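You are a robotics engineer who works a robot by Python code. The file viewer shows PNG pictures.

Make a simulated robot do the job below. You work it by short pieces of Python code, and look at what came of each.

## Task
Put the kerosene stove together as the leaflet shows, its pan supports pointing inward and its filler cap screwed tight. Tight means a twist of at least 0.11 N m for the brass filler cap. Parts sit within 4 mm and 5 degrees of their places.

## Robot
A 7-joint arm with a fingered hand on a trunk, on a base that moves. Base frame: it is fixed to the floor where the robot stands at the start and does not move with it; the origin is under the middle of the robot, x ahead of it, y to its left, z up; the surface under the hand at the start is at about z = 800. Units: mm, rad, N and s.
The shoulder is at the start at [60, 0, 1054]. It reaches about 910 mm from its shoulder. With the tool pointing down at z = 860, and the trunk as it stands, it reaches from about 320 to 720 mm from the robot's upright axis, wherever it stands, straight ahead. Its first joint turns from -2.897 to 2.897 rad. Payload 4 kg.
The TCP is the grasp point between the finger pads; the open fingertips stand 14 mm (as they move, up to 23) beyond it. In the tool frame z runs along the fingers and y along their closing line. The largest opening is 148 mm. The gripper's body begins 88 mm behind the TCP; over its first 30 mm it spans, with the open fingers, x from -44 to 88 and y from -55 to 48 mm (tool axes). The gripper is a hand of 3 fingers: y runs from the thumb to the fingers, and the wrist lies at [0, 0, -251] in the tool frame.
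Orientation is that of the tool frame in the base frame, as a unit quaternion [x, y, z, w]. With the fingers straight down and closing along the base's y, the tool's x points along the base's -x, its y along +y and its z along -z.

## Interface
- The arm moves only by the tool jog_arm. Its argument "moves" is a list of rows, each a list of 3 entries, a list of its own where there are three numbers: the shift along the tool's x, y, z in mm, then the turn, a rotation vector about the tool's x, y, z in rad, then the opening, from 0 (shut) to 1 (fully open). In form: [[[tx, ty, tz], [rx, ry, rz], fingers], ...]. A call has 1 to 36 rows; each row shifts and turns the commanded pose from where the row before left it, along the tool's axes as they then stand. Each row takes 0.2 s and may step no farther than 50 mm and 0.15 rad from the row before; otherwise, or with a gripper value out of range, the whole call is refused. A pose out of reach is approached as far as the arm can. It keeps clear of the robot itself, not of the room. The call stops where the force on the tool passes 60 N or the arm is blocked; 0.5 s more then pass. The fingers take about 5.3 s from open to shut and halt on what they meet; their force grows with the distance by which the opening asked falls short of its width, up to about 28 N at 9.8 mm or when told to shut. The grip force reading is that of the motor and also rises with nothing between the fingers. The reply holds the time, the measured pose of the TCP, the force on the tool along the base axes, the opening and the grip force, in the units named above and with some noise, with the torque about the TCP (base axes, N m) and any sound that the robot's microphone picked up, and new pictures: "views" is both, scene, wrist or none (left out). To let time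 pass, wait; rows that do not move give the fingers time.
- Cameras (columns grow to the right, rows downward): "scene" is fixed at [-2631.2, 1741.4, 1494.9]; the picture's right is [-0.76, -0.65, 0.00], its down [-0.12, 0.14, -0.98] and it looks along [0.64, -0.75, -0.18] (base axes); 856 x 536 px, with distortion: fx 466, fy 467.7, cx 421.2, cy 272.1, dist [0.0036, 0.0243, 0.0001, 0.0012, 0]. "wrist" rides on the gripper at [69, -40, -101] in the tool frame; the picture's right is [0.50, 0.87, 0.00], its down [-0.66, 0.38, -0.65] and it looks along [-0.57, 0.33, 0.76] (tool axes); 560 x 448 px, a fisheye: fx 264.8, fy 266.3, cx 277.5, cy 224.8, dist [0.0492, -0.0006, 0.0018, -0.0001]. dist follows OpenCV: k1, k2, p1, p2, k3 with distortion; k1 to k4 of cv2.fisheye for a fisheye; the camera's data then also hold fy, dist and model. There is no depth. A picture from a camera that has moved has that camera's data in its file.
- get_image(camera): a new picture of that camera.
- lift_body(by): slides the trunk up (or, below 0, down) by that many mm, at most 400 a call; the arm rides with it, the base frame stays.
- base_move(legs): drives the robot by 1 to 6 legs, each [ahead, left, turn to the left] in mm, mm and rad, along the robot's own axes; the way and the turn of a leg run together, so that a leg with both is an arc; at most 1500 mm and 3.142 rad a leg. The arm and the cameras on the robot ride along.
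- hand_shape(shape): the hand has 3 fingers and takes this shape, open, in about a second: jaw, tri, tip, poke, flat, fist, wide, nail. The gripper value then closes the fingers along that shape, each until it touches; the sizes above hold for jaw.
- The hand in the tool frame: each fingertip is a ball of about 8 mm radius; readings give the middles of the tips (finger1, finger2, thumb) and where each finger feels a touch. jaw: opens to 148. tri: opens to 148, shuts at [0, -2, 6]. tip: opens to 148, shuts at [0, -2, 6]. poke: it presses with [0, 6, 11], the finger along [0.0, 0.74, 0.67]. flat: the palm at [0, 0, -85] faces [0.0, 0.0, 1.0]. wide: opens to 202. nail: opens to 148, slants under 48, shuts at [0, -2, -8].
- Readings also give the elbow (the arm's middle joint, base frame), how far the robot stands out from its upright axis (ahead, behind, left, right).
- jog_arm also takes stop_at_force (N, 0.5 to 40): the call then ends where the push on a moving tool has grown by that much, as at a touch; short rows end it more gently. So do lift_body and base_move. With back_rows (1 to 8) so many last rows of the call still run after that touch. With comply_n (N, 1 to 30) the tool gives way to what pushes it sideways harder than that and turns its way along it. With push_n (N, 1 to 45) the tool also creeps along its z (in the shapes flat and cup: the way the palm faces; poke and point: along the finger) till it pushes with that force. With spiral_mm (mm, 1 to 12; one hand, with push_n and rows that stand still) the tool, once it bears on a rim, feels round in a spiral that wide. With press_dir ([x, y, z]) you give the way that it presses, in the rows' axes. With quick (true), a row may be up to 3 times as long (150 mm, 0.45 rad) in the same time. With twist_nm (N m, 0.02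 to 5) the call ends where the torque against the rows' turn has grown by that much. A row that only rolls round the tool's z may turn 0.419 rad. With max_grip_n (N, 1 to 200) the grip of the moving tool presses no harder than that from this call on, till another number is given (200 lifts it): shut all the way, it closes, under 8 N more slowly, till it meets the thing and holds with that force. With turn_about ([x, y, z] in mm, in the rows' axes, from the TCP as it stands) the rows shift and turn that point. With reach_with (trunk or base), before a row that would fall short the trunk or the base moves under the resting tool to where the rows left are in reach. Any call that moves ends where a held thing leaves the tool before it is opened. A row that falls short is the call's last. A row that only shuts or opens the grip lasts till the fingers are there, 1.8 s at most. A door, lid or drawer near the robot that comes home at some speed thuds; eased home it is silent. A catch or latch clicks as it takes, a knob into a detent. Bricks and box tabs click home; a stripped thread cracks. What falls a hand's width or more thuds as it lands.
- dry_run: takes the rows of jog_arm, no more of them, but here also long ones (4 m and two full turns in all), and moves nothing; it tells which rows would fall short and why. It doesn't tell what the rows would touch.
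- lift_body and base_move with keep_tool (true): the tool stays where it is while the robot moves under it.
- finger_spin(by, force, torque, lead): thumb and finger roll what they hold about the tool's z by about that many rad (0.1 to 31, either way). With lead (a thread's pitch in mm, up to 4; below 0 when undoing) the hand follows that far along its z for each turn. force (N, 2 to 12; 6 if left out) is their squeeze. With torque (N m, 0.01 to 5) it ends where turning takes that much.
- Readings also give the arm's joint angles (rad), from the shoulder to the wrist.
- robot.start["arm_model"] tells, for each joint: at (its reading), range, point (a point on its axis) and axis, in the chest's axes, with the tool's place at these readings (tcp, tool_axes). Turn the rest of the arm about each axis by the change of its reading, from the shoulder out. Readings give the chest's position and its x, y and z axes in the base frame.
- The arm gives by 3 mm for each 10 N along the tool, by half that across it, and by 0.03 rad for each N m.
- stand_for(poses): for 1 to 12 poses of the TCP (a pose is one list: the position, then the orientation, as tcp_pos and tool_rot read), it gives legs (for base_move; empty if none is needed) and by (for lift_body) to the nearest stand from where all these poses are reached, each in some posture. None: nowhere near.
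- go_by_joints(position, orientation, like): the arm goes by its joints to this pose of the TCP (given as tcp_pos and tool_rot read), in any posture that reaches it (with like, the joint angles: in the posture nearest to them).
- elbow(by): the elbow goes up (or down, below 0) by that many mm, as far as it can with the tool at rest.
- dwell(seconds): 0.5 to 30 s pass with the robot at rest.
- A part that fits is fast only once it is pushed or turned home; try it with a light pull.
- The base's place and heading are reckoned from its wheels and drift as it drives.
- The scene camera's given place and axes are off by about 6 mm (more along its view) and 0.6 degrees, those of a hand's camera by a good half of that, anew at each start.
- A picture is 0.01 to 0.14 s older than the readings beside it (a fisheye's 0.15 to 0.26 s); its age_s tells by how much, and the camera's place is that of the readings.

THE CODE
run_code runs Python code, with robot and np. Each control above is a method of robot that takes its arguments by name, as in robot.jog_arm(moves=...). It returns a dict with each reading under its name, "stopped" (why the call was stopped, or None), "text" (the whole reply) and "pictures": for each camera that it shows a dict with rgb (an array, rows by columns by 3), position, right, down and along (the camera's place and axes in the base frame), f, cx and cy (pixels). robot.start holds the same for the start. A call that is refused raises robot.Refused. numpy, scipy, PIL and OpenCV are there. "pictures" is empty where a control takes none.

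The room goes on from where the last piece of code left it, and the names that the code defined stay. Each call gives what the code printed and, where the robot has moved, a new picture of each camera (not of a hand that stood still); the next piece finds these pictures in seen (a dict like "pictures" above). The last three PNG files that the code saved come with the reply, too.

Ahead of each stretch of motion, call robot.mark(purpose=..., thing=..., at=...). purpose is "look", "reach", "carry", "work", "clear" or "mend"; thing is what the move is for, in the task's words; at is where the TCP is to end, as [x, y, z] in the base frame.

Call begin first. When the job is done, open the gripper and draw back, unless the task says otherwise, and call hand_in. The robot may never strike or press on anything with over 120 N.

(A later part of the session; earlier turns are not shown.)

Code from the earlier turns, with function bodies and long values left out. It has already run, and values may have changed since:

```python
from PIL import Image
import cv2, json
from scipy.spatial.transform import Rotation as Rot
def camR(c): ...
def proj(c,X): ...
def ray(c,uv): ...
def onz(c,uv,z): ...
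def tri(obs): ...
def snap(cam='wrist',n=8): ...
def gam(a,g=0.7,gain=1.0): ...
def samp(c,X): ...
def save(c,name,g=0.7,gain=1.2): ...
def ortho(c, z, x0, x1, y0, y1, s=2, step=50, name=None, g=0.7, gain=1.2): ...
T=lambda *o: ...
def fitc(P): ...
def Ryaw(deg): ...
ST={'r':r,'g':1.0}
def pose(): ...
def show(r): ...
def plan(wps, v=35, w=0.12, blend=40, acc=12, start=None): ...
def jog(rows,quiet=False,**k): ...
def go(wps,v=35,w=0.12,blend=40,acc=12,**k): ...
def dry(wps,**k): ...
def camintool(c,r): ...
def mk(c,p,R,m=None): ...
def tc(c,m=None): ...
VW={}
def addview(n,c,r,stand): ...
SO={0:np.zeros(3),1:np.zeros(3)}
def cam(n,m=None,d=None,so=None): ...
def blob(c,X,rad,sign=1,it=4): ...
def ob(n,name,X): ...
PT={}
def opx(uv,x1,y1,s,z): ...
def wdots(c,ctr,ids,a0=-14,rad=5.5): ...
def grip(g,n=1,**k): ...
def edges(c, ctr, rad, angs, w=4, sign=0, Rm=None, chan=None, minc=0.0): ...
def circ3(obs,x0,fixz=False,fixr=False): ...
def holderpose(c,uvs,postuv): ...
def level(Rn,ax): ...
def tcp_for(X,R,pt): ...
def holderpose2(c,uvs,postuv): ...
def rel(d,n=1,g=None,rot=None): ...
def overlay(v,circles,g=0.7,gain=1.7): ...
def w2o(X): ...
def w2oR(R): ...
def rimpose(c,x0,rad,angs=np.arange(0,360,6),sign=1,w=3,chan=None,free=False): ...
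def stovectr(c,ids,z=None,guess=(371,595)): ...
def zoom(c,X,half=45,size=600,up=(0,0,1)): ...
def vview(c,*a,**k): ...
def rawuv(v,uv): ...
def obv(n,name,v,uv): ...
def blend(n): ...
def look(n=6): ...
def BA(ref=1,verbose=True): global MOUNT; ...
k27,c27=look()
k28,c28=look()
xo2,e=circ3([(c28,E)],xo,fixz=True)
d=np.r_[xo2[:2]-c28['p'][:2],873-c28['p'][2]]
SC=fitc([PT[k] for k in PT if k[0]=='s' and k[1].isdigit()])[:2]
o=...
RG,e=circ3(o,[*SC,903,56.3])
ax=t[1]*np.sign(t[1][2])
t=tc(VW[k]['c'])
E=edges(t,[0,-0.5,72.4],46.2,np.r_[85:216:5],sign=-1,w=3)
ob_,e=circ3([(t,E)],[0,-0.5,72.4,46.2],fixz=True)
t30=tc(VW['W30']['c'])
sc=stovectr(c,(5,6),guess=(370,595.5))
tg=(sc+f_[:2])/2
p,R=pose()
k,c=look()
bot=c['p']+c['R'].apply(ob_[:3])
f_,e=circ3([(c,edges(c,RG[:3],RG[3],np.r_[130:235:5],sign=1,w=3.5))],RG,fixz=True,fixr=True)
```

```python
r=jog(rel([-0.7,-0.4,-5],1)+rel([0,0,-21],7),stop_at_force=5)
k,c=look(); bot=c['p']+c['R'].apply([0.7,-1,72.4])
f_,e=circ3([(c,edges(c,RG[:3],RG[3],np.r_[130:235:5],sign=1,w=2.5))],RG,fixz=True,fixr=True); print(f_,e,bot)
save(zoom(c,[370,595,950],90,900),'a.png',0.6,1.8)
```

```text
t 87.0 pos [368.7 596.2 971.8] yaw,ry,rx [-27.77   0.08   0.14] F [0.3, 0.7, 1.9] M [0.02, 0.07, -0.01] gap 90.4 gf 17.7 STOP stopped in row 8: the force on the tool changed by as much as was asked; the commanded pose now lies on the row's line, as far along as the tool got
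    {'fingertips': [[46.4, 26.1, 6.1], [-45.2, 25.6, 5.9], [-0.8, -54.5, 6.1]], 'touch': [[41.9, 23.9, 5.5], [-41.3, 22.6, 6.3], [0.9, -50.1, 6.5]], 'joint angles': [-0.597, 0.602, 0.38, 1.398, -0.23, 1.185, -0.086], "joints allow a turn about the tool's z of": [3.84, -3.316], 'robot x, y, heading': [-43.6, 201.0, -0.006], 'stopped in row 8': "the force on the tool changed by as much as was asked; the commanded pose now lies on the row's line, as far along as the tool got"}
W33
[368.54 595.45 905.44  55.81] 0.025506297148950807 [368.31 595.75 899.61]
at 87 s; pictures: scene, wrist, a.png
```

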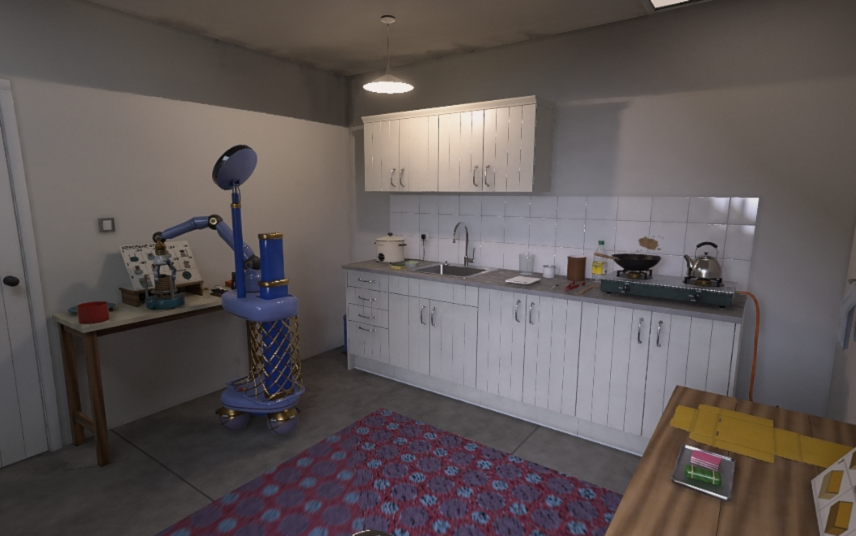

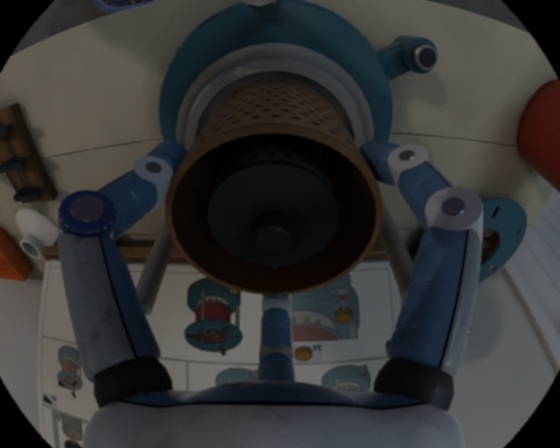

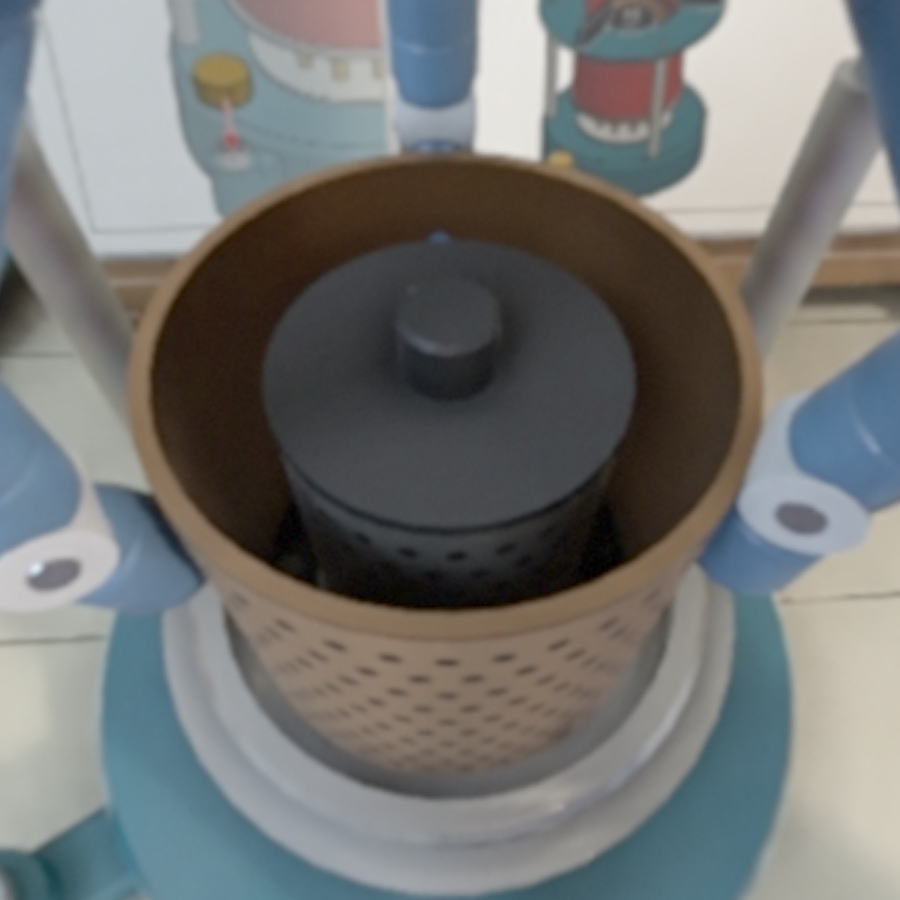

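```python
robot.mark(purpose='clear',thing='outer burner tube',at=[369,595,1055])
r=grip(0.76,quiet=True)
p,R=pose()
r=go([([p[0],p[1],1055],None,0.9)],v=30,acc=12,quiet=True)
k34,c34=look()
print('outer',circ3([(c34,edges(c34,[*SC,984],46.2,np.arange(0,360,8),sign=1,w=3))],[*SC,984,46.2],fixz=True))
print('spreader',circ3([(c34,edges(c34,[*SC,981],30,np.arange(0,360,8),sign=0,w=3))],[*SC,981,30],fixz=True))
print('ring',circ3([(c34,edges(c34,RG[:3],RG[3],np.r_[130:235:5],sign=1,w=2.5))],RG,fixz=True,fixr=True))
Image.fromarray(np.vstack([np.hstack([ortho(cam(n),893,230,430,860,1060,s=3,step=20,gain=1.7) for n in ns]) for ns in(('W0','W2','W10'),('W4','W31',k34))])).save('a.png')
```

```text
W34
outer (array([370.14, 595.54, 984.  ,  46.66]), np.float64(0.06551799004125058))
spreader (array([367.87, 595.34, 981.  ,  30.36]), np.float64(0.061049236925828865))
ring (array([369.13, 595.2 , 905.44,  55.81]), np.float64(0.05546231996118678))
at 90 s; pictures: scene, wrist, a.png
```

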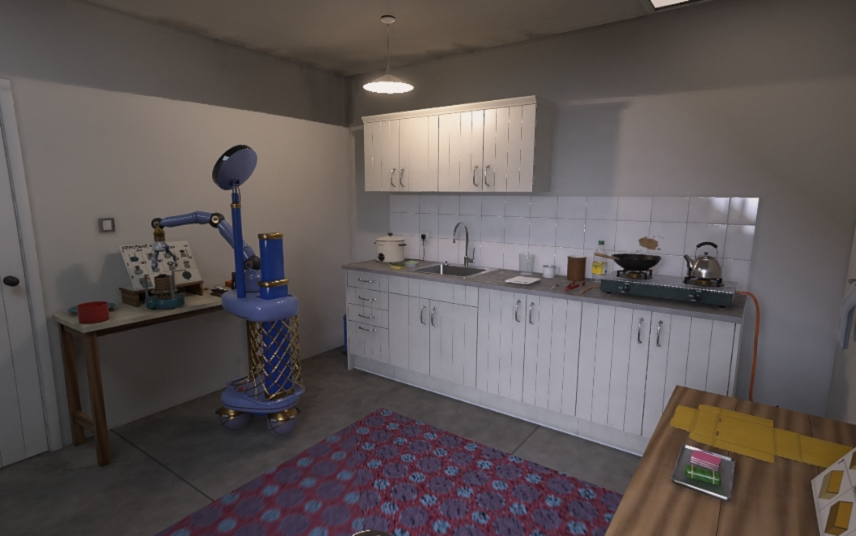

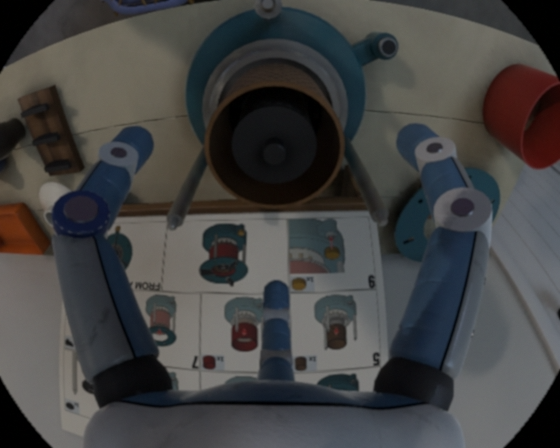

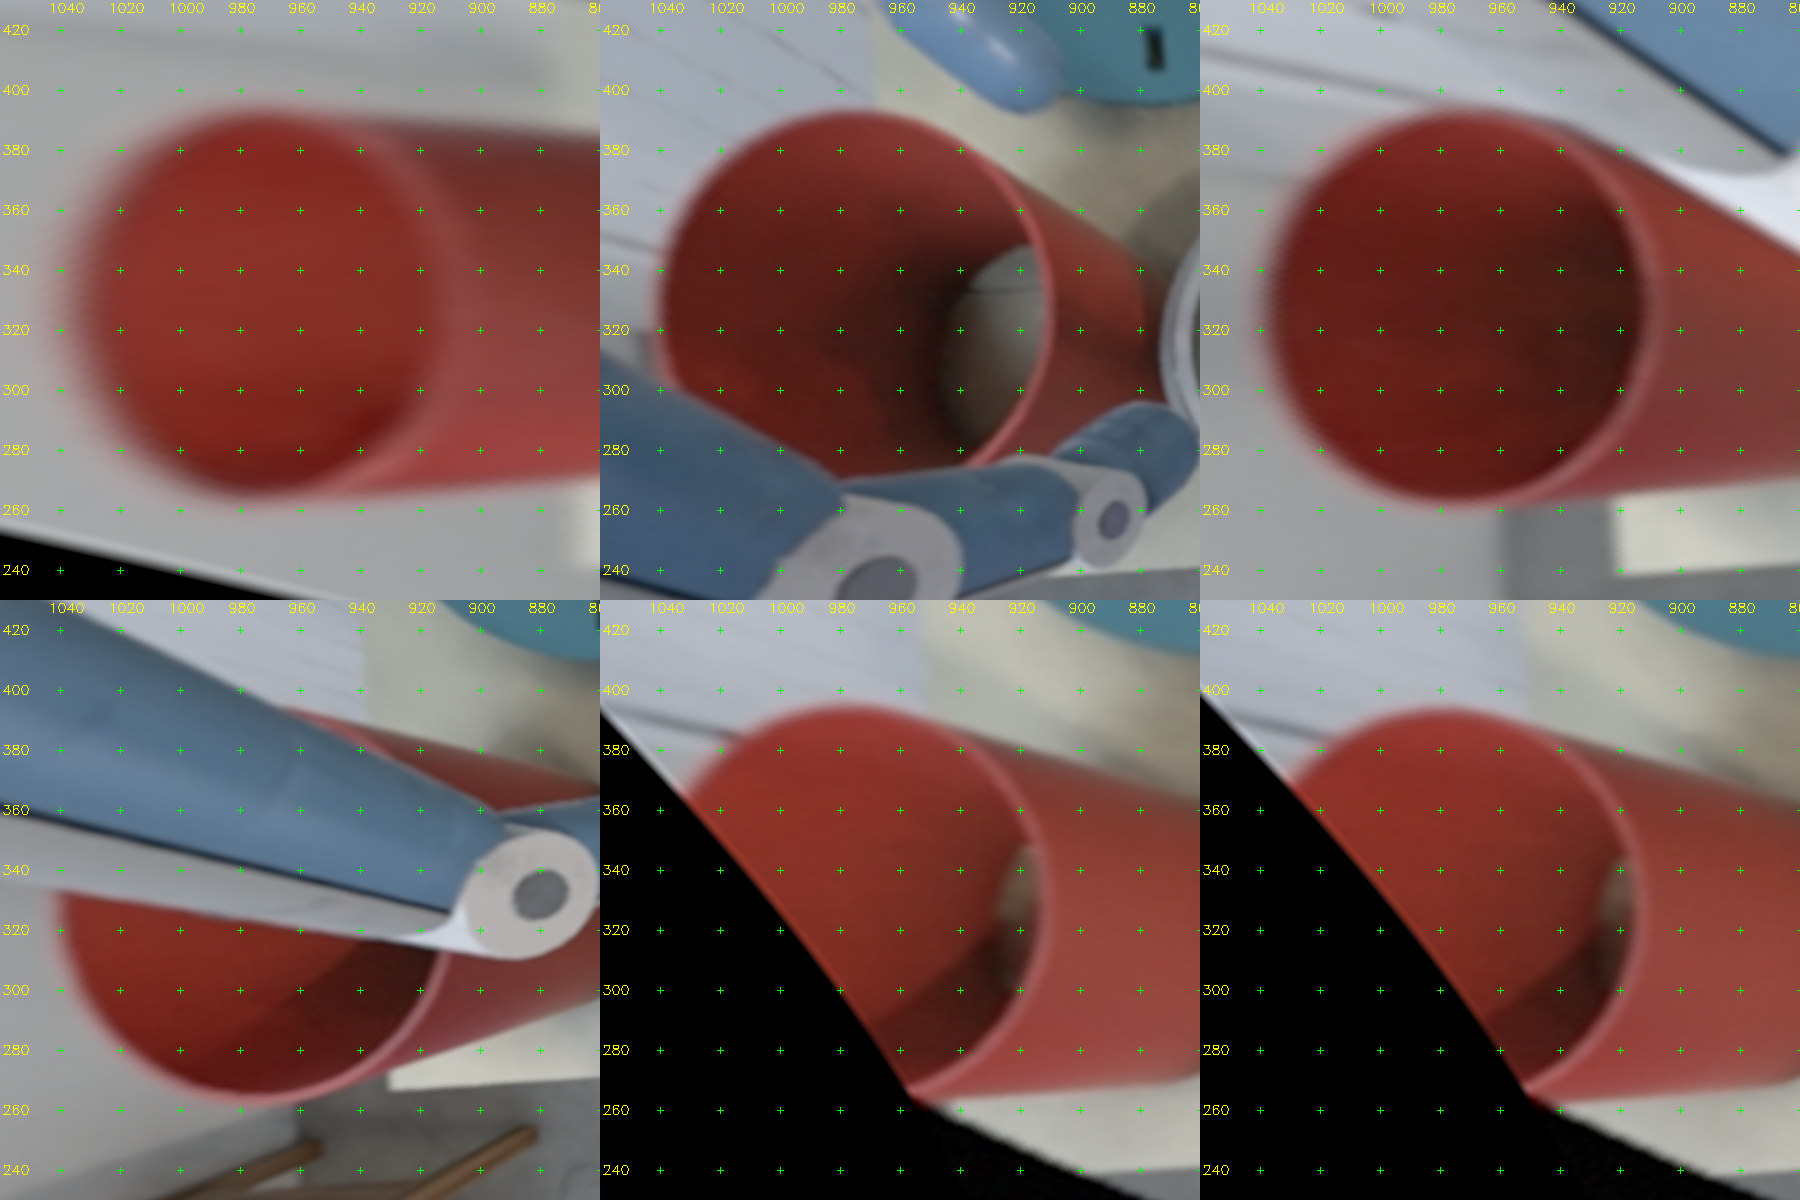

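```python
ob(k34,'neck',blob(c34,[*PT['neck'][:2],868],9.5,-1))
robot.mark(purpose='reach',thing='red drum',at=[328,974,880])
r=robot.base_move(legs=[[-42,379,0]]); ST['r']=r; show(r); CUR=3; SO[3]=SO[2].copy()
k35,c35=look()
Image.fromarray(np.hstack([ortho(c35,892,230,430,870,1080,s=4,step=20,gain=1.7),ortho(c35,826,423,689.6,790,1060,s=3,step=20,gain=1.7)])).save('a.png')
```

```text
t 93.2 pos [ 328.3  973.8 1055.6] yaw,ry,rx [-27.77   0.11   0.03] F [-0.3, 0.2, 0.0] M [-0.01, 0.01, 0.02] gap 132.0 gf 0.0 STOP None
    {'fingertips': [[64.8, 36.6, 5.6], [-63.0, 36.5, 5.5], [-0.4, -75.3, 5.6]], 'joint angles': [-0.606, 0.553, 0.394, 1.215, -0.206, 1.414, -0.112], 'robot x, y, heading': [-82.9, 582.1, -0.006]}
W35
at 93 s; pictures: scene, wrist, a.png
```

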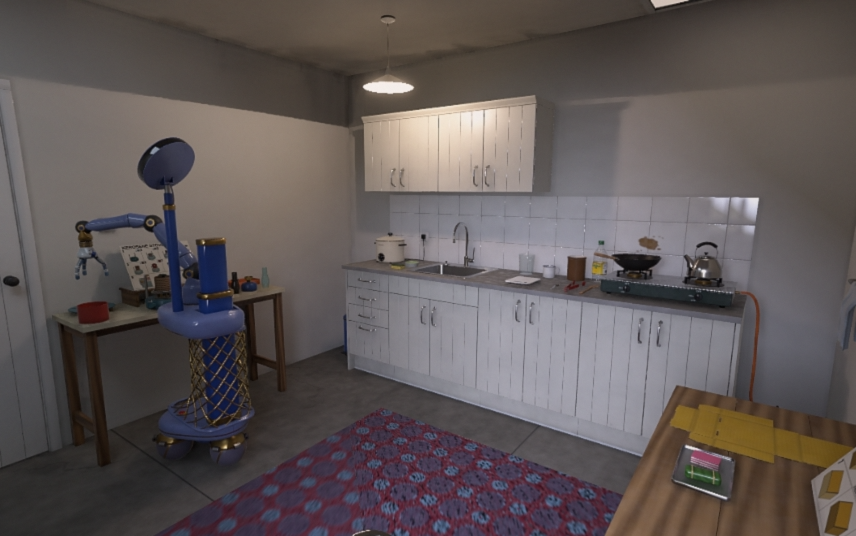

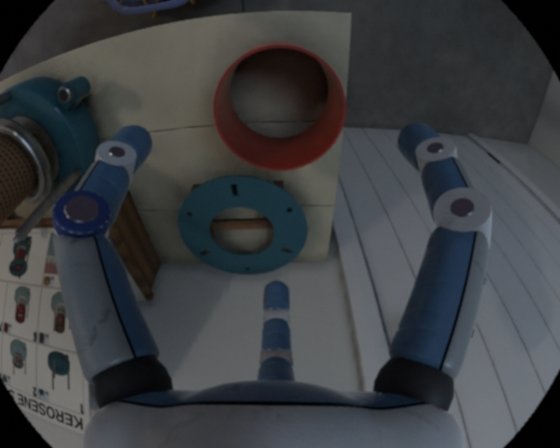

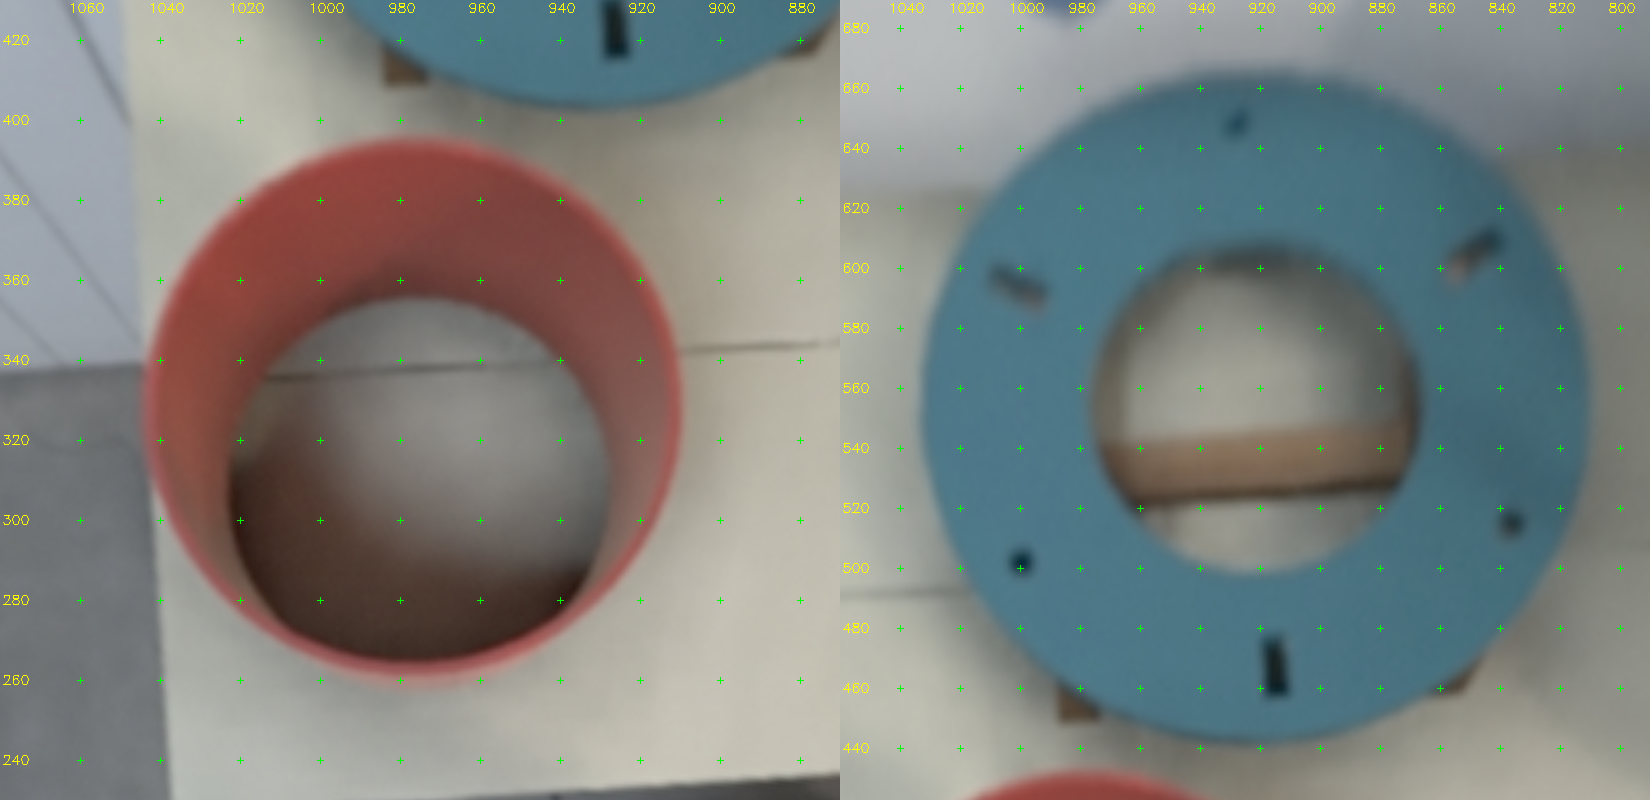

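```python
GR=[-0.5,1,0.3]
E=edges(c35,[328.5,977,892],67,np.arange(0,360,6),sign=1,w=4,chan=[0,1,0]); xd,e=circ3([(c35,E)],[328.5,977,892,67],fixz=True); print(xd,e,c35['p'])
p,R=pose(); r=go([(p+np.r_[xd[:2]-c35['p'][:2],-135],Ryaw(-28),1.0)],v=30,acc=10)
k,c=look(); E2=edges(c,xd[:3],67,np.r_[145:220:5,-55:-12:5,15:60:5],sign=1,w=4,chan=[0,1,0]); f_,e=circ3([(c,E2)],xd,fixz=True); print(f_,e,c['p']); print(circ3([(c,E2),(c35,E)],xd))
Image.fromarray(np.hstack([ortho(c,892,230,430,870,1080,s=4,step=20,gain=1.7),ortho(c,826,423,689.6,790,1060,s=3,step=20,gain=1.7)])).save('a.png')
```

```text
[328.12 976.71 892.    67.  ] 0.1058919931931257 [ 328.61  973.39 1055.89]
t 94.9 pos [328.3 975.9 921.3] yaw,ry,rx [-27.77   0.11   0.03] F [0.1, 0.1, 0.2] M [0.03, 0.01, -0.02] gap 147.0 gf 0.1 STOP None
    {'fingertips': [[70.8, 41.2, 5.6], [-70.9, 41.1, 5.6], [0.0, -82.2, 5.9]], 'joint angles': [-0.611, 0.667, 0.36, 1.454, -0.251, 1.07, -0.066], "joints allow a turn about the tool's z of": [3.84, -3.316], 'robot x, y, heading': [-82.8, 581.9, -0.006]}
W36
[326.1  976.7  892.    65.45] 0.10140497572989204 [329.24 975.45 920.66]
(array([330.03, 976.83, 885.64,  68.63]), np.float64(0.1411529261988349))
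at 95 s; pictures: scene, wrist, a.png
```

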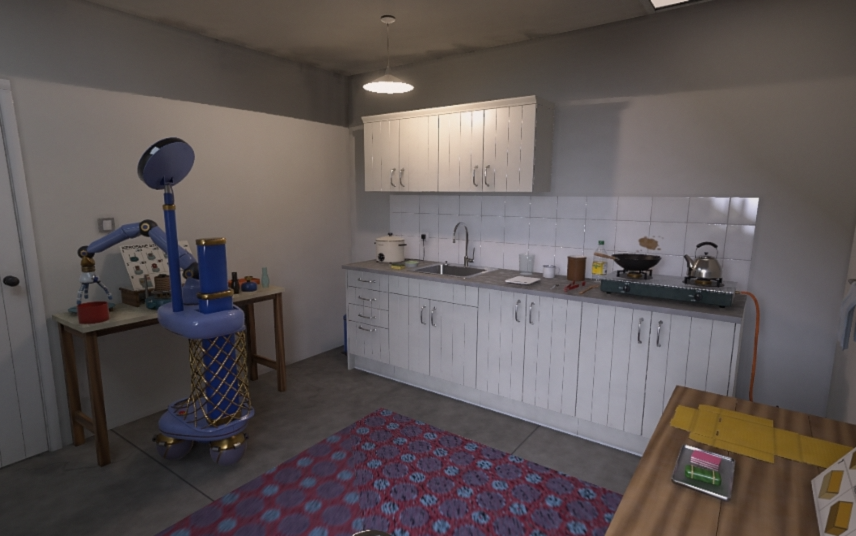

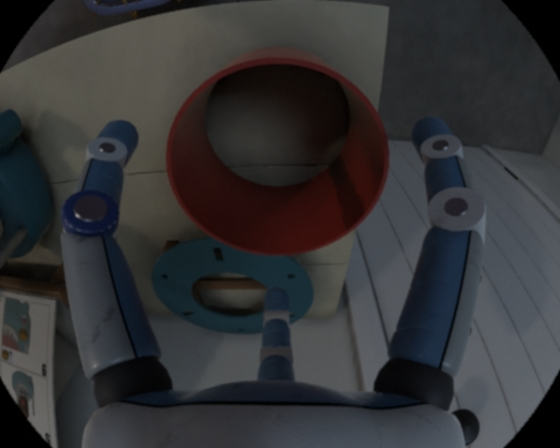

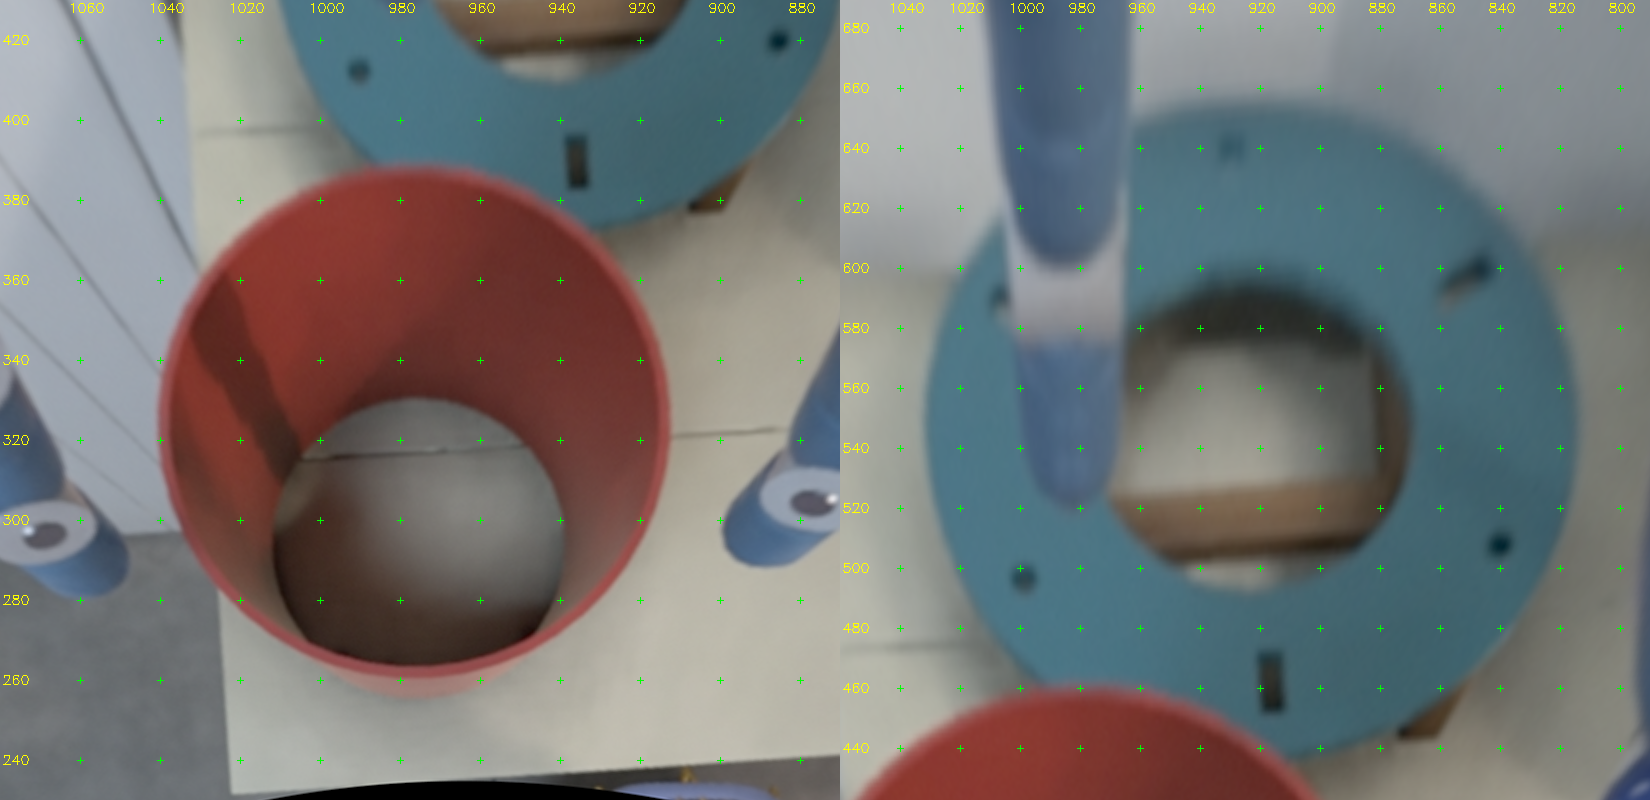

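```python
def bl(a): return cv2.GaussianBlur(np.asarray(a,np.float32),(0,0),1)
print(np.abs(bl(seen['wrist']['rgb'])-bl(VW[k]['c']['rgb'])).max(),seen['wrist']['position'],VW[k]['c']['position'],VW[k]['c']['age_s'])
k2,c2_=look(); print(np.abs(bl(VW[k2]['c']['rgb'])-bl(VW[k]['c']['rgb'])).max())
E2=edges(c2_,[325,976.5,892],64,np.r_[-140:140:5],sign=1,w=3,chan=[0,1,0]); print(circ3([(c2_,E2)],xd,fixz=True)); print(circ3([(c2_,E2),(c35,E)],xd))
o=[(cc,edges(cc,[328,977,799],65,np.r_[-130:130:5],sign=-1,w=6,chan=[0,1,0])) for cc in(c35,c2_)]
for x in o: print(circ3([x],[328,977,799,65],fixz=True))
print(circ3(o,[328,977,799,65]))
def fk(r):
    m=robot.start['arm_model']; q=np.array(r['joint angles'])-m['at']; R=Rot.identity(); t=np.zeros(3)
    for i in range(7):
        Q=Rot.from_rotvec(np.array(m['axis'][i])*q[i]); pt=np.array(m['point'][i]); t=t+R.apply(pt-Q.apply(pt)); R=R*Q
    Cx=np.array(r['chest axes']); return np.array(r['chest position'])+(R.apply(m['tcp'])+t)@Cx
print(fk(r),r['tcp_pos'],r['chest position'])
```

```text
11.981628 [ 248.5  972.5 1018.9] [ 248.5  972.5 1018.9] 0.191
W37
0.93392944
(array([324.26, 976.65, 892.  ,  63.98]), np.float64(0.14382786435373163))
(array([331.97, 976.93, 879.27,  70.26]), np.float64(0.14473812448951406))
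(array([331.84, 976.58, 799.  ,  62.2 ]), np.float64(0.4468105193792056))
(array([328.94, 976.38, 799.  ,  61.49]), np.float64(0.4141705878486448))
(array([334.61, 976.68, 785.22,  64.92]), np.float64(0.5396055542186531))
[327.56 975.58 922.05] [328.3, 975.9, 921.3] [-82.1, 580.7, 1054.7]
at 95 s; pictures: none, as the robot has not moved
```

```python
r=robot.dwell(seconds=0.5); ST['r']=r; show(r)
k,c=look(); print(np.abs(bl(VW[k2]['c']['rgb'])-bl(VW[k]['c']['rgb'])).max(),VW[k]['c']['position'])
E2=edges(c,[326,976.5,892],65.5,np.r_[-140:140:5],sign=1,w=6,chan=[0,1,0]); print(circ3([(c,E2)],xd,fixz=True)); print(circ3([(c,E2),(c35,E)],xd),c['p'])
```

```text
t 95.4 pos [328.2 976.  921.4] yaw,ry,rx [-27.77   0.08   0.14] F [0.0, 0.0, 0.6] M [-0.01, -0.04, 0.01] gap 147.0 gf 0.0 STOP None
    {'mean force': [-0.28, -0.04, -0.05], 'fingertips': [[70.8, 41.2, 5.6], [-70.9, 41.1, 5.6], [0.0, -82.2, 5.9]], 'joint angles': [-0.611, 0.665, 0.36, 1.454, -0.251, 1.068, -0.066], 'robot x, y, heading': [-82.8, 581.9, -0.006]}
W38
57.94333 [ 248.3  972.5 1019. ]
(array([326.35, 976.8 , 892.  ,  66.17]), np.float64(0.380288104260714))
(array([329.2 , 976.84, 888.05,  68.06]), np.float64(0.2282073000076963)) [329.12 975.57 920.78]
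at 95 s; pictures: scene, wrist
```

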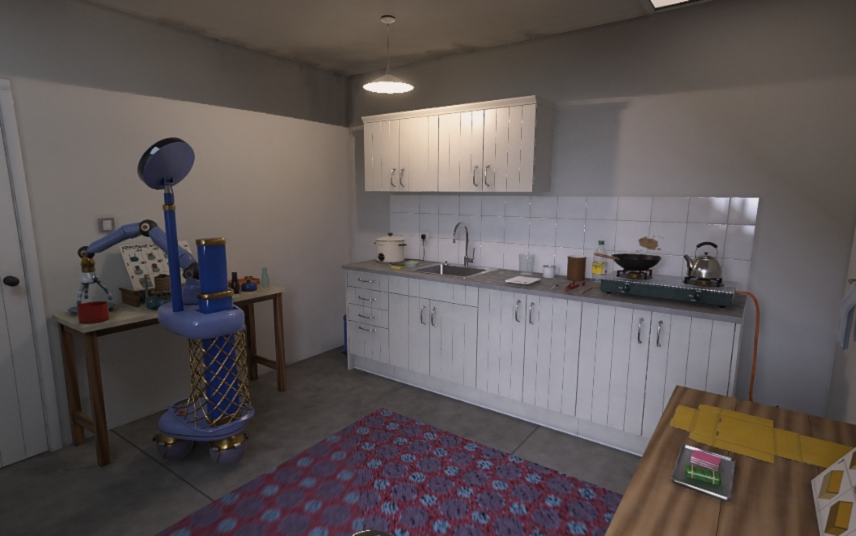

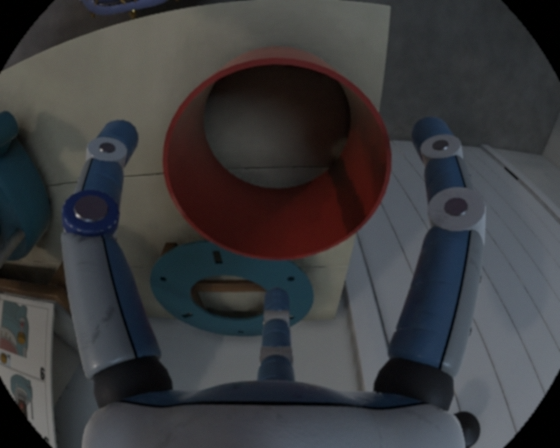

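```python
def go(wps,v=35,w=0.12,blend=40,acc=12,settle=1,**k):
    rows=plan(wps,v,w,blend,acc); return jog(rows+[[[0,0,0],[0,0,0],rows[-1][2]]]*settle,**k)
k38=k
p,R=pose(); r=go([(p+[-0.2,1.2,-44],None,None)],v=18,acc=8)
k,c=look(4); E3=edges(c,[329,976.8,889],67.8,np.r_[-50:-12:4,16:50:4,150:215:5],sign=0,w=2.5); f_,e=circ3([(c,E3)],[329,976.8,889,67.8],fixz=True); print(f_,e,c['p'])
ortho(c,889,230,430,870,1080,s=4,step=20,gain=1.7,name='a.png')
if len(E3)>15 and np.linalg.norm(f_[:2]-c['p'][:2])<4 and 'touch' not in r:
    r=grip(0,1,max_grip_n=18); k,c=look(4); kd0=k
```

```text
t 96.6 pos [325.5 977.  876.3] yaw,ry,rx [-27.66   0.03  -0.11] F [-0.6, 0.1, 1.3] M [0.0, -0.04, -0.02] gap 147.0 gf 0.0 STOP None
    {'fingertips': [[70.8, 41.2, 5.6], [-70.9, 41.1, 5.6], [0.0, -82.2, 5.9]], 'joint angles': [-0.627, 0.726, 0.34, 1.496, -0.274, 0.969, -0.045], "joints allow a turn about the tool's z of": [3.84, -3.491], 'robot x, y, heading': [-82.8, 581.9, -0.006]}
W39
[328.69 976.31 889.    66.42] 0.11372428737894325 [326.34 977.1  876.16]
t 98.2 pos [325.9 977.4 877.5] yaw,ry,rx [-27.77   0.    -0.  ] F [0.6, -0.7, 1.6] M [0.0, 0.03, 0.02] gap 132.9 gf 18.2 STOP None
    {'mean force': [0.22, -0.19, 0.11], 'fingertips': [[61.1, 35.3, 6.7], [-64.7, 38.4, 7.2], [-0.4, -72.3, 7.3]], 'touch': [[57.1, 33.0, 6.7], [-60.2, 36.0, -13.7], [-0.2, -67.4, 6.0]], 'joint angles': [-0.625, 0.724, 0.342, 1.496, -0.272, 0.969, -0.047], "joints allow a turn about the tool's z of": [3.84, -3.491], 'robot x, y, heading': [-82.8, 581.9, -0.006]}
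W40
at 98 s; pictures: scene, wrist, a.png
```

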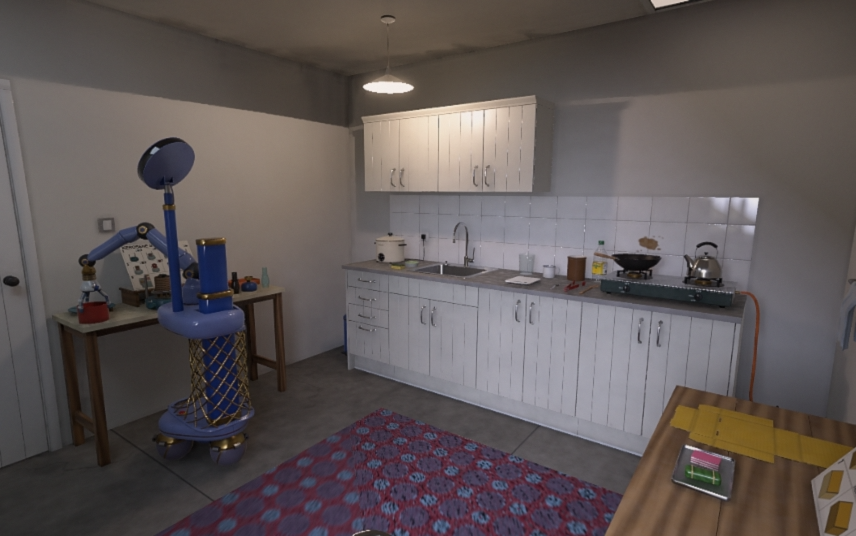

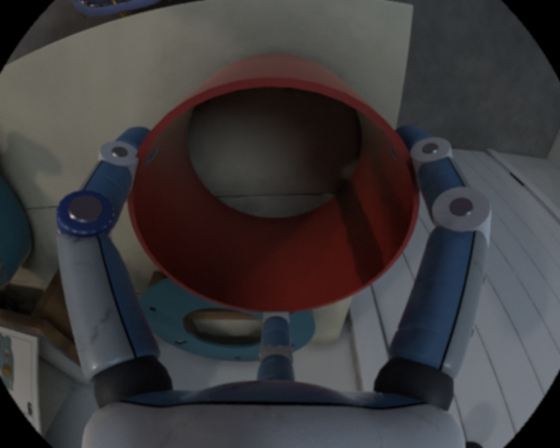

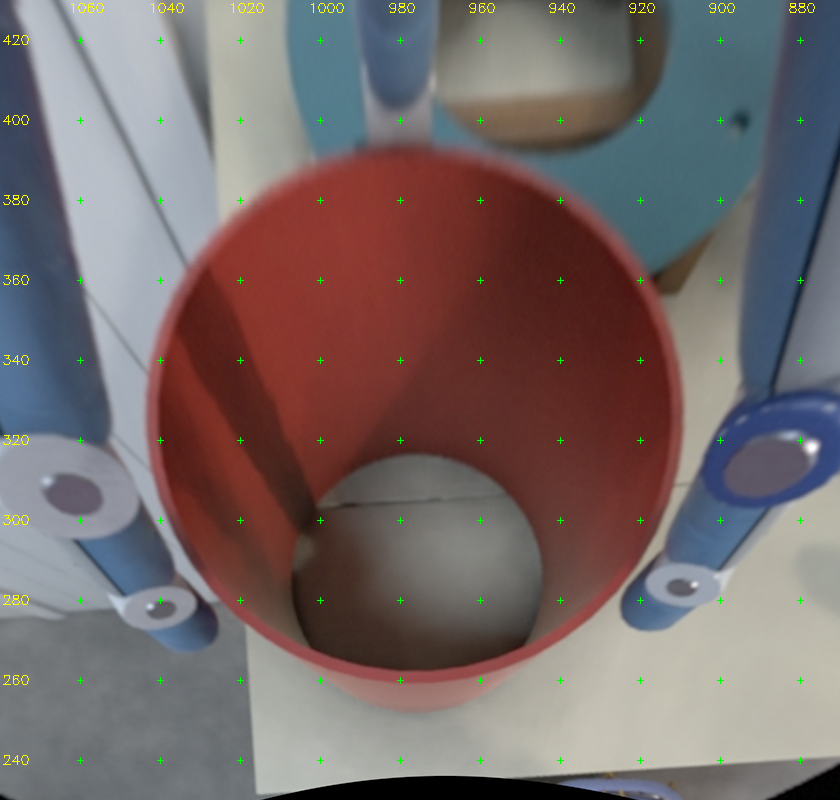

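```python
o=[(cam(n),edges(cam(n),[*SC,897],70.5,a,sign=-1,w=3,chan=[1,0,0])) for n,a in(('W10',np.r_[110:400:6]),('W18',np.r_[20:220:6]),('W27',np.r_[30:210:6]))]
PL,e=circ3(o,[*SC,897,70.5]); print('plate edge',PL,e)
robot.mark(purpose='carry',thing='red drum',at=[370,595,975])
p,R=pose()
r=go([([p[0],p[1],1000],None,None),([338,880,1118],None,None),(w2o([SC[0]-2,SC[1],1118]),Ryaw(-27),None),(w2o([SC[0]-2,SC[1],1090]),None,None)],v=33,acc=6,blend=25)
k,c=look()
def drumbot(k):
    t=tc(VW[k]['c']); E=edges(t,[-2,1,77],62.5,np.r_[70:232:5],sign=-1,w=5,chan=[0,1,0]); E2=edges(t,[-2,1,77],67,np.r_[-55:-4:4],sign=1,w=5,chan=[-0.5,1,0])
    a=circ3([(t,E)],[-2,1,77,62.5],fixz=True);b=circ3([(t,E2)],[-2,1,77,66.5],fixz=True,fixr=True); print(a,b); return a[0],b[0]
drumbot(kd0); db=drumbot(k)
Image.fromarray(ortho(c,984,270,470,495,695,s=5,step=20,gain=2)).save('a.png')
```

```text
plate edge [369.49 594.71 897.34  72.27] 0.10104166072720489
t 103.6 pos [ 365.7  596.  1090.1] yaw,ry,rx [-27.18  -0.22  -0.05] F [-0.4, 0.5, -0.4] M [0.01, -0.01, -0.04] gap 132.1 gf 17.9 STOP None
    {'fingertips': [[61.1, 35.3, 6.7], [-64.7, 38.4, 7.2], [-0.4, -72.3, 7.3]], 'touch': [[56.9, 32.5, 6.0], [-60.4, 35.4, -14.3], [0.5, -65.4, 5.6]], 'joint angles': [0.065, 0.086, 0.113, 1.738, -0.012, 1.312, -1.047], "joints allow a turn about the tool's z of": [4.014, -1.92], 'robot x, y, heading': [-82.8, 581.9, -0.006]}
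W41
(array([-1.15, -0.54, 77.  , 63.97]), np.float64(0.06270284798237924)) (array([-0.3, -0.8, 77. , 66.5]), np.float64(0.03854139280866775))
(array([-0.95, -0.14, 77.  , 64.2 ]), np.float64(0.1854625930642868)) (array([-0.32, -0.51, 77.  , 66.5 ]), np.float64(0.033433855281543856))
at 104 s; pictures: scene, wrist, a.png
```

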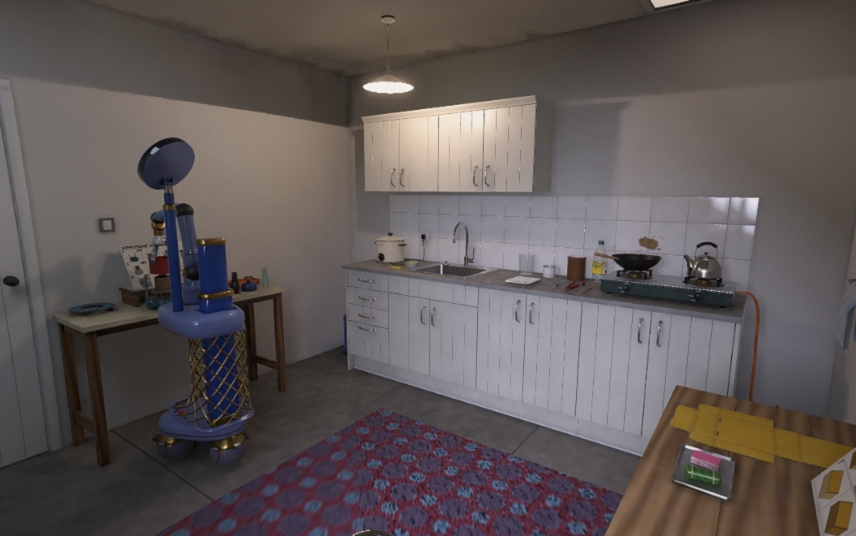

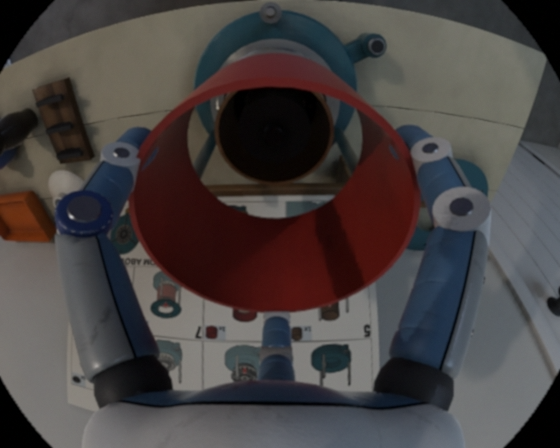

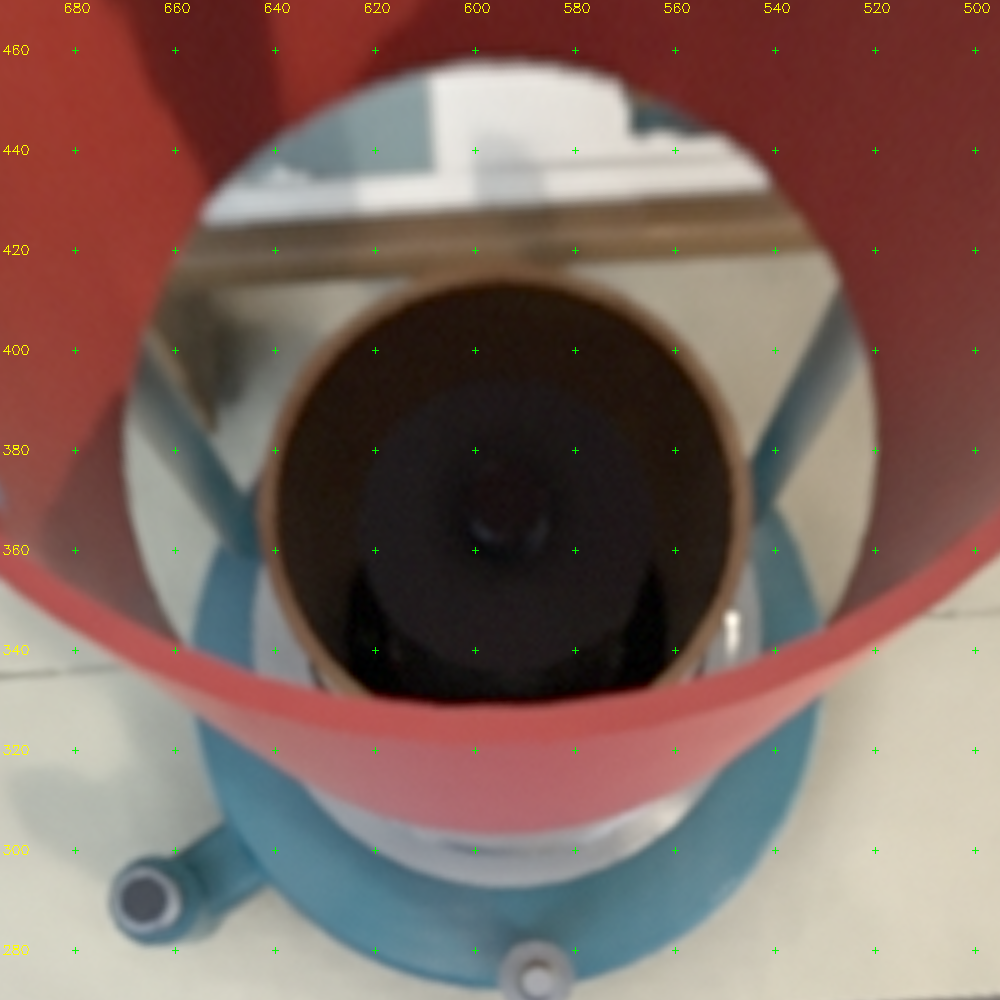

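```python
def stoveref(c):
    a=circ3([(c,edges(c,PL[:3],PL[3],np.r_[145:220:4],sign=-1,w=4,chan=[1,0,0]))],PL,fixz=True,fixr=True)
    b=circ3([(c,edges(c,[*SC,984],46.4,np.r_[-125:126:6],sign=1,w=3.5,chan=[1,0,-1]))],[*SC,984,46.4],fixr=True); print('plate',a,'outer',b); return a[0],b[0]
ob(k,'neck',blob(c,onz(c,proj(c,[290,666.3,984]),868),9.5,-1)); ob(k,'tipN',opx((537,980),470,695,5,984))
a,b=stoveref(c); DB=np.array([-0.85,-0.25,77]); bot=c['p']+c['R'].apply(DB); tg=(a[:2]+b[:2]-[1,0.3])/2; print(bot,tg)
p,R=pose(); r=go([(p+np.r_[tg-bot[:2],917-bot[2]],None,None)],v=22,acc=8)
k,c=look(); a,b=stoveref(c); bot=c['p']+c['R'].apply(DB); print(bot)
save(zoom(c,[370,595,950],110,1000),'a.png',0.6,1.8)
```

```text
plate (array([368.34, 593.81, 897.34,  72.27]), np.float64(0.035861543080287106)) outer (array([369.52, 594.11, 980.37,  46.4 ]), np.float64(0.04957056663889503))
[ 367.72  594.89 1013.39] [368.43 593.81]
t 105.7 pos [367.4 594.3 994.5] yaw,ry,rx [-27.18  -0.08  -0.14] F [0.4, 0.3, -2.0] M [-0.01, -0.02, -0.03] gap 132.0 gf 17.7 STOP None
    {'fingertips': [[61.1, 35.3, 6.7], [-64.7, 38.4, 7.2], [0.1, -70.8, 6.8]], 'touch': [[57.2, 32.8, 7.1], [-60.5, 35.6, -13.4], [0.5, -65.3, 5.8]], 'joint angles': [0.063, 0.169, 0.112, 1.943, -0.024, 1.028, -1.038], "joints allow a turn about the tool's z of": [4.189, -2.094], 'robot x, y, heading': [-82.8, 581.9, -0.006]}
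W42
plate (array([369.55, 593.1 , 897.34,  72.27]), np.float64(0.048836370577916455)) outer (array([369.92, 593.33, 984.39,  46.4 ]), np.float64(0.06287808086905144))
[369.16 593.25 917.32]
at 106 s; pictures: scene, wrist, a.png
```

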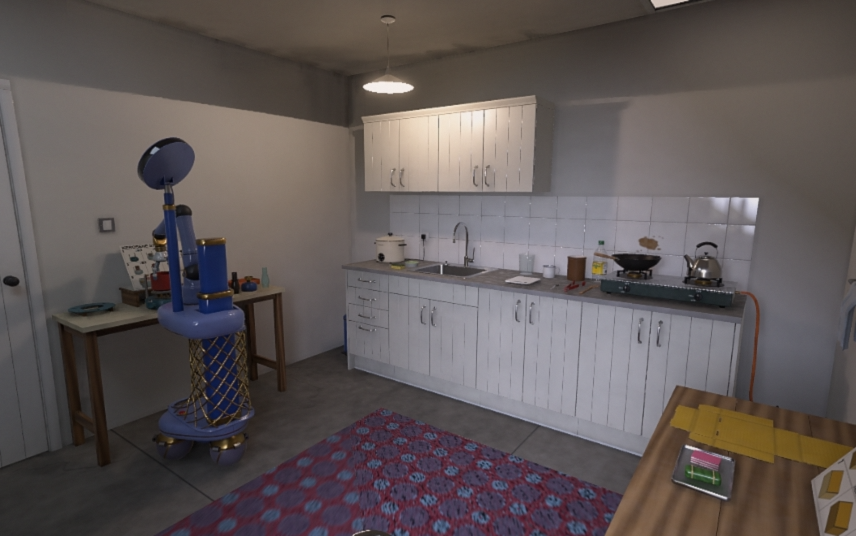

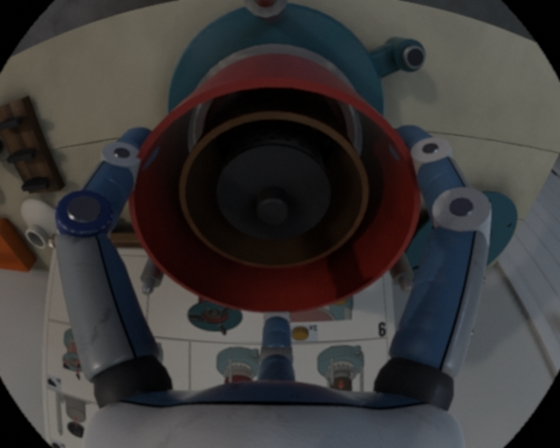

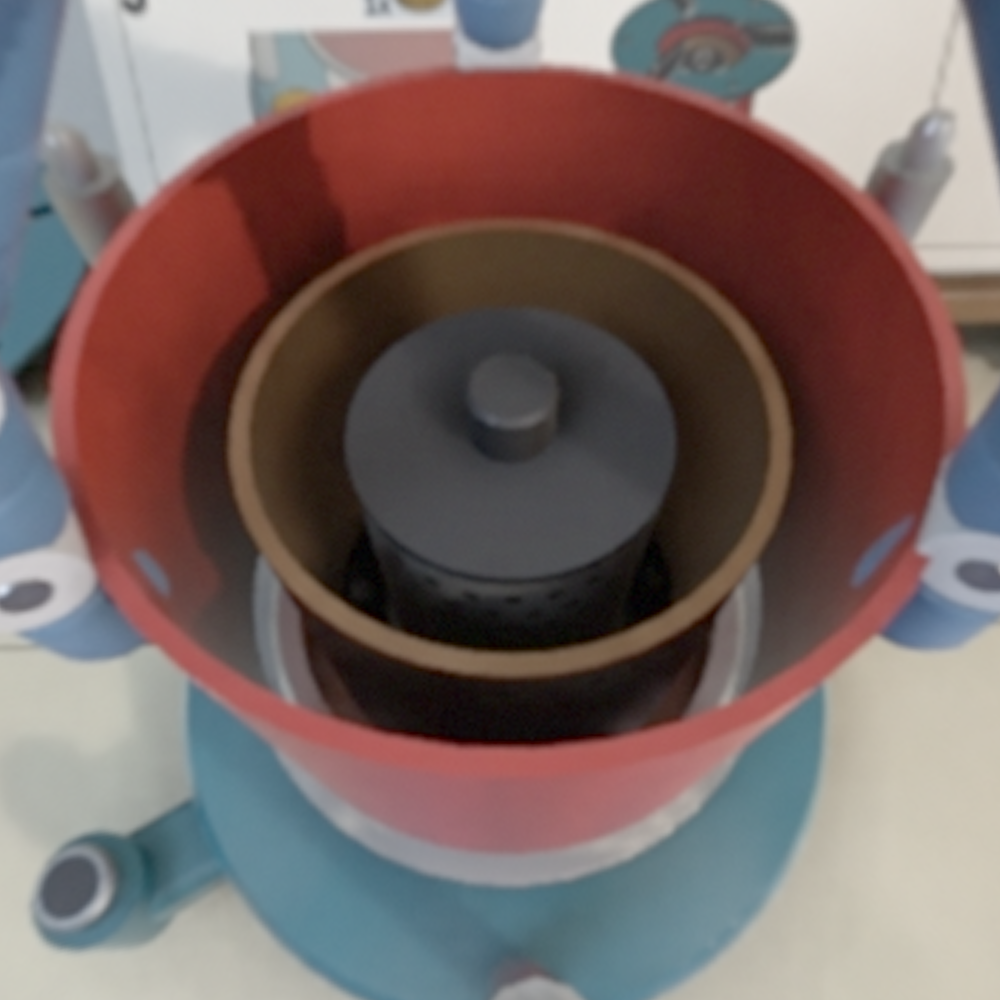

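```python
ob(k,'neck',blob(c,[294.3,707.5,868],9.5,-1)); k42=k
r=jog(rel([0.1,-0.1,-5],1)+rel([0,0,-21],7),stop_at_force=6)
k,c=look(); a,b=stoveref(c); bot=c['p']+c['R'].apply(DB); print(bot)
save(zoom(c,[370,595,950],110,1000),'a.png',0.6,1.8)
```

```text
t 107.7 pos [367.4 592.8 978.7] yaw,ry,rx [-27.18   0.    -0.  ] F [0.3, -0.4, 0.1] M [0.05, 0.01, 0.03] gap 131.8 gf 18.7 STOP stopped in row 7: the force on the tool changed by as much as was asked; the commanded pose now lies on the row's line, as far along as the tool got
    {'fingertips': [[61.1, 35.3, 6.7], [-64.7, 38.4, 7.2], [0.1, -70.8, 6.8]], 'touch': [[55.6, 32.7, 6.9], [-60.3, 36.0, -13.3], [0.4, -66.3, 6.1]], 'joint angles': [0.063, 0.194, 0.11, 1.967, -0.026, 0.981, -1.038], "joints allow a turn about the tool's z of": [4.189, -2.094], 'robot x, y, heading': [-82.8, 581.9, -0.006], 'stopped in row 7': "the force on the tool changed by as much as was asked; the commanded pose now lies on the row's line, as far along as the tool got"}
W43
plate (array([368.5 , 593.08, 897.34,  72.27]), np.float64(0.05334749001833927)) outer (array([368.77, 593.35, 984.57,  46.4 ]), np.float64(0.09023498739647451))
[368.14 592.5  900.3 ]
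at 108 s; pictures: scene, wrist, a.png
```

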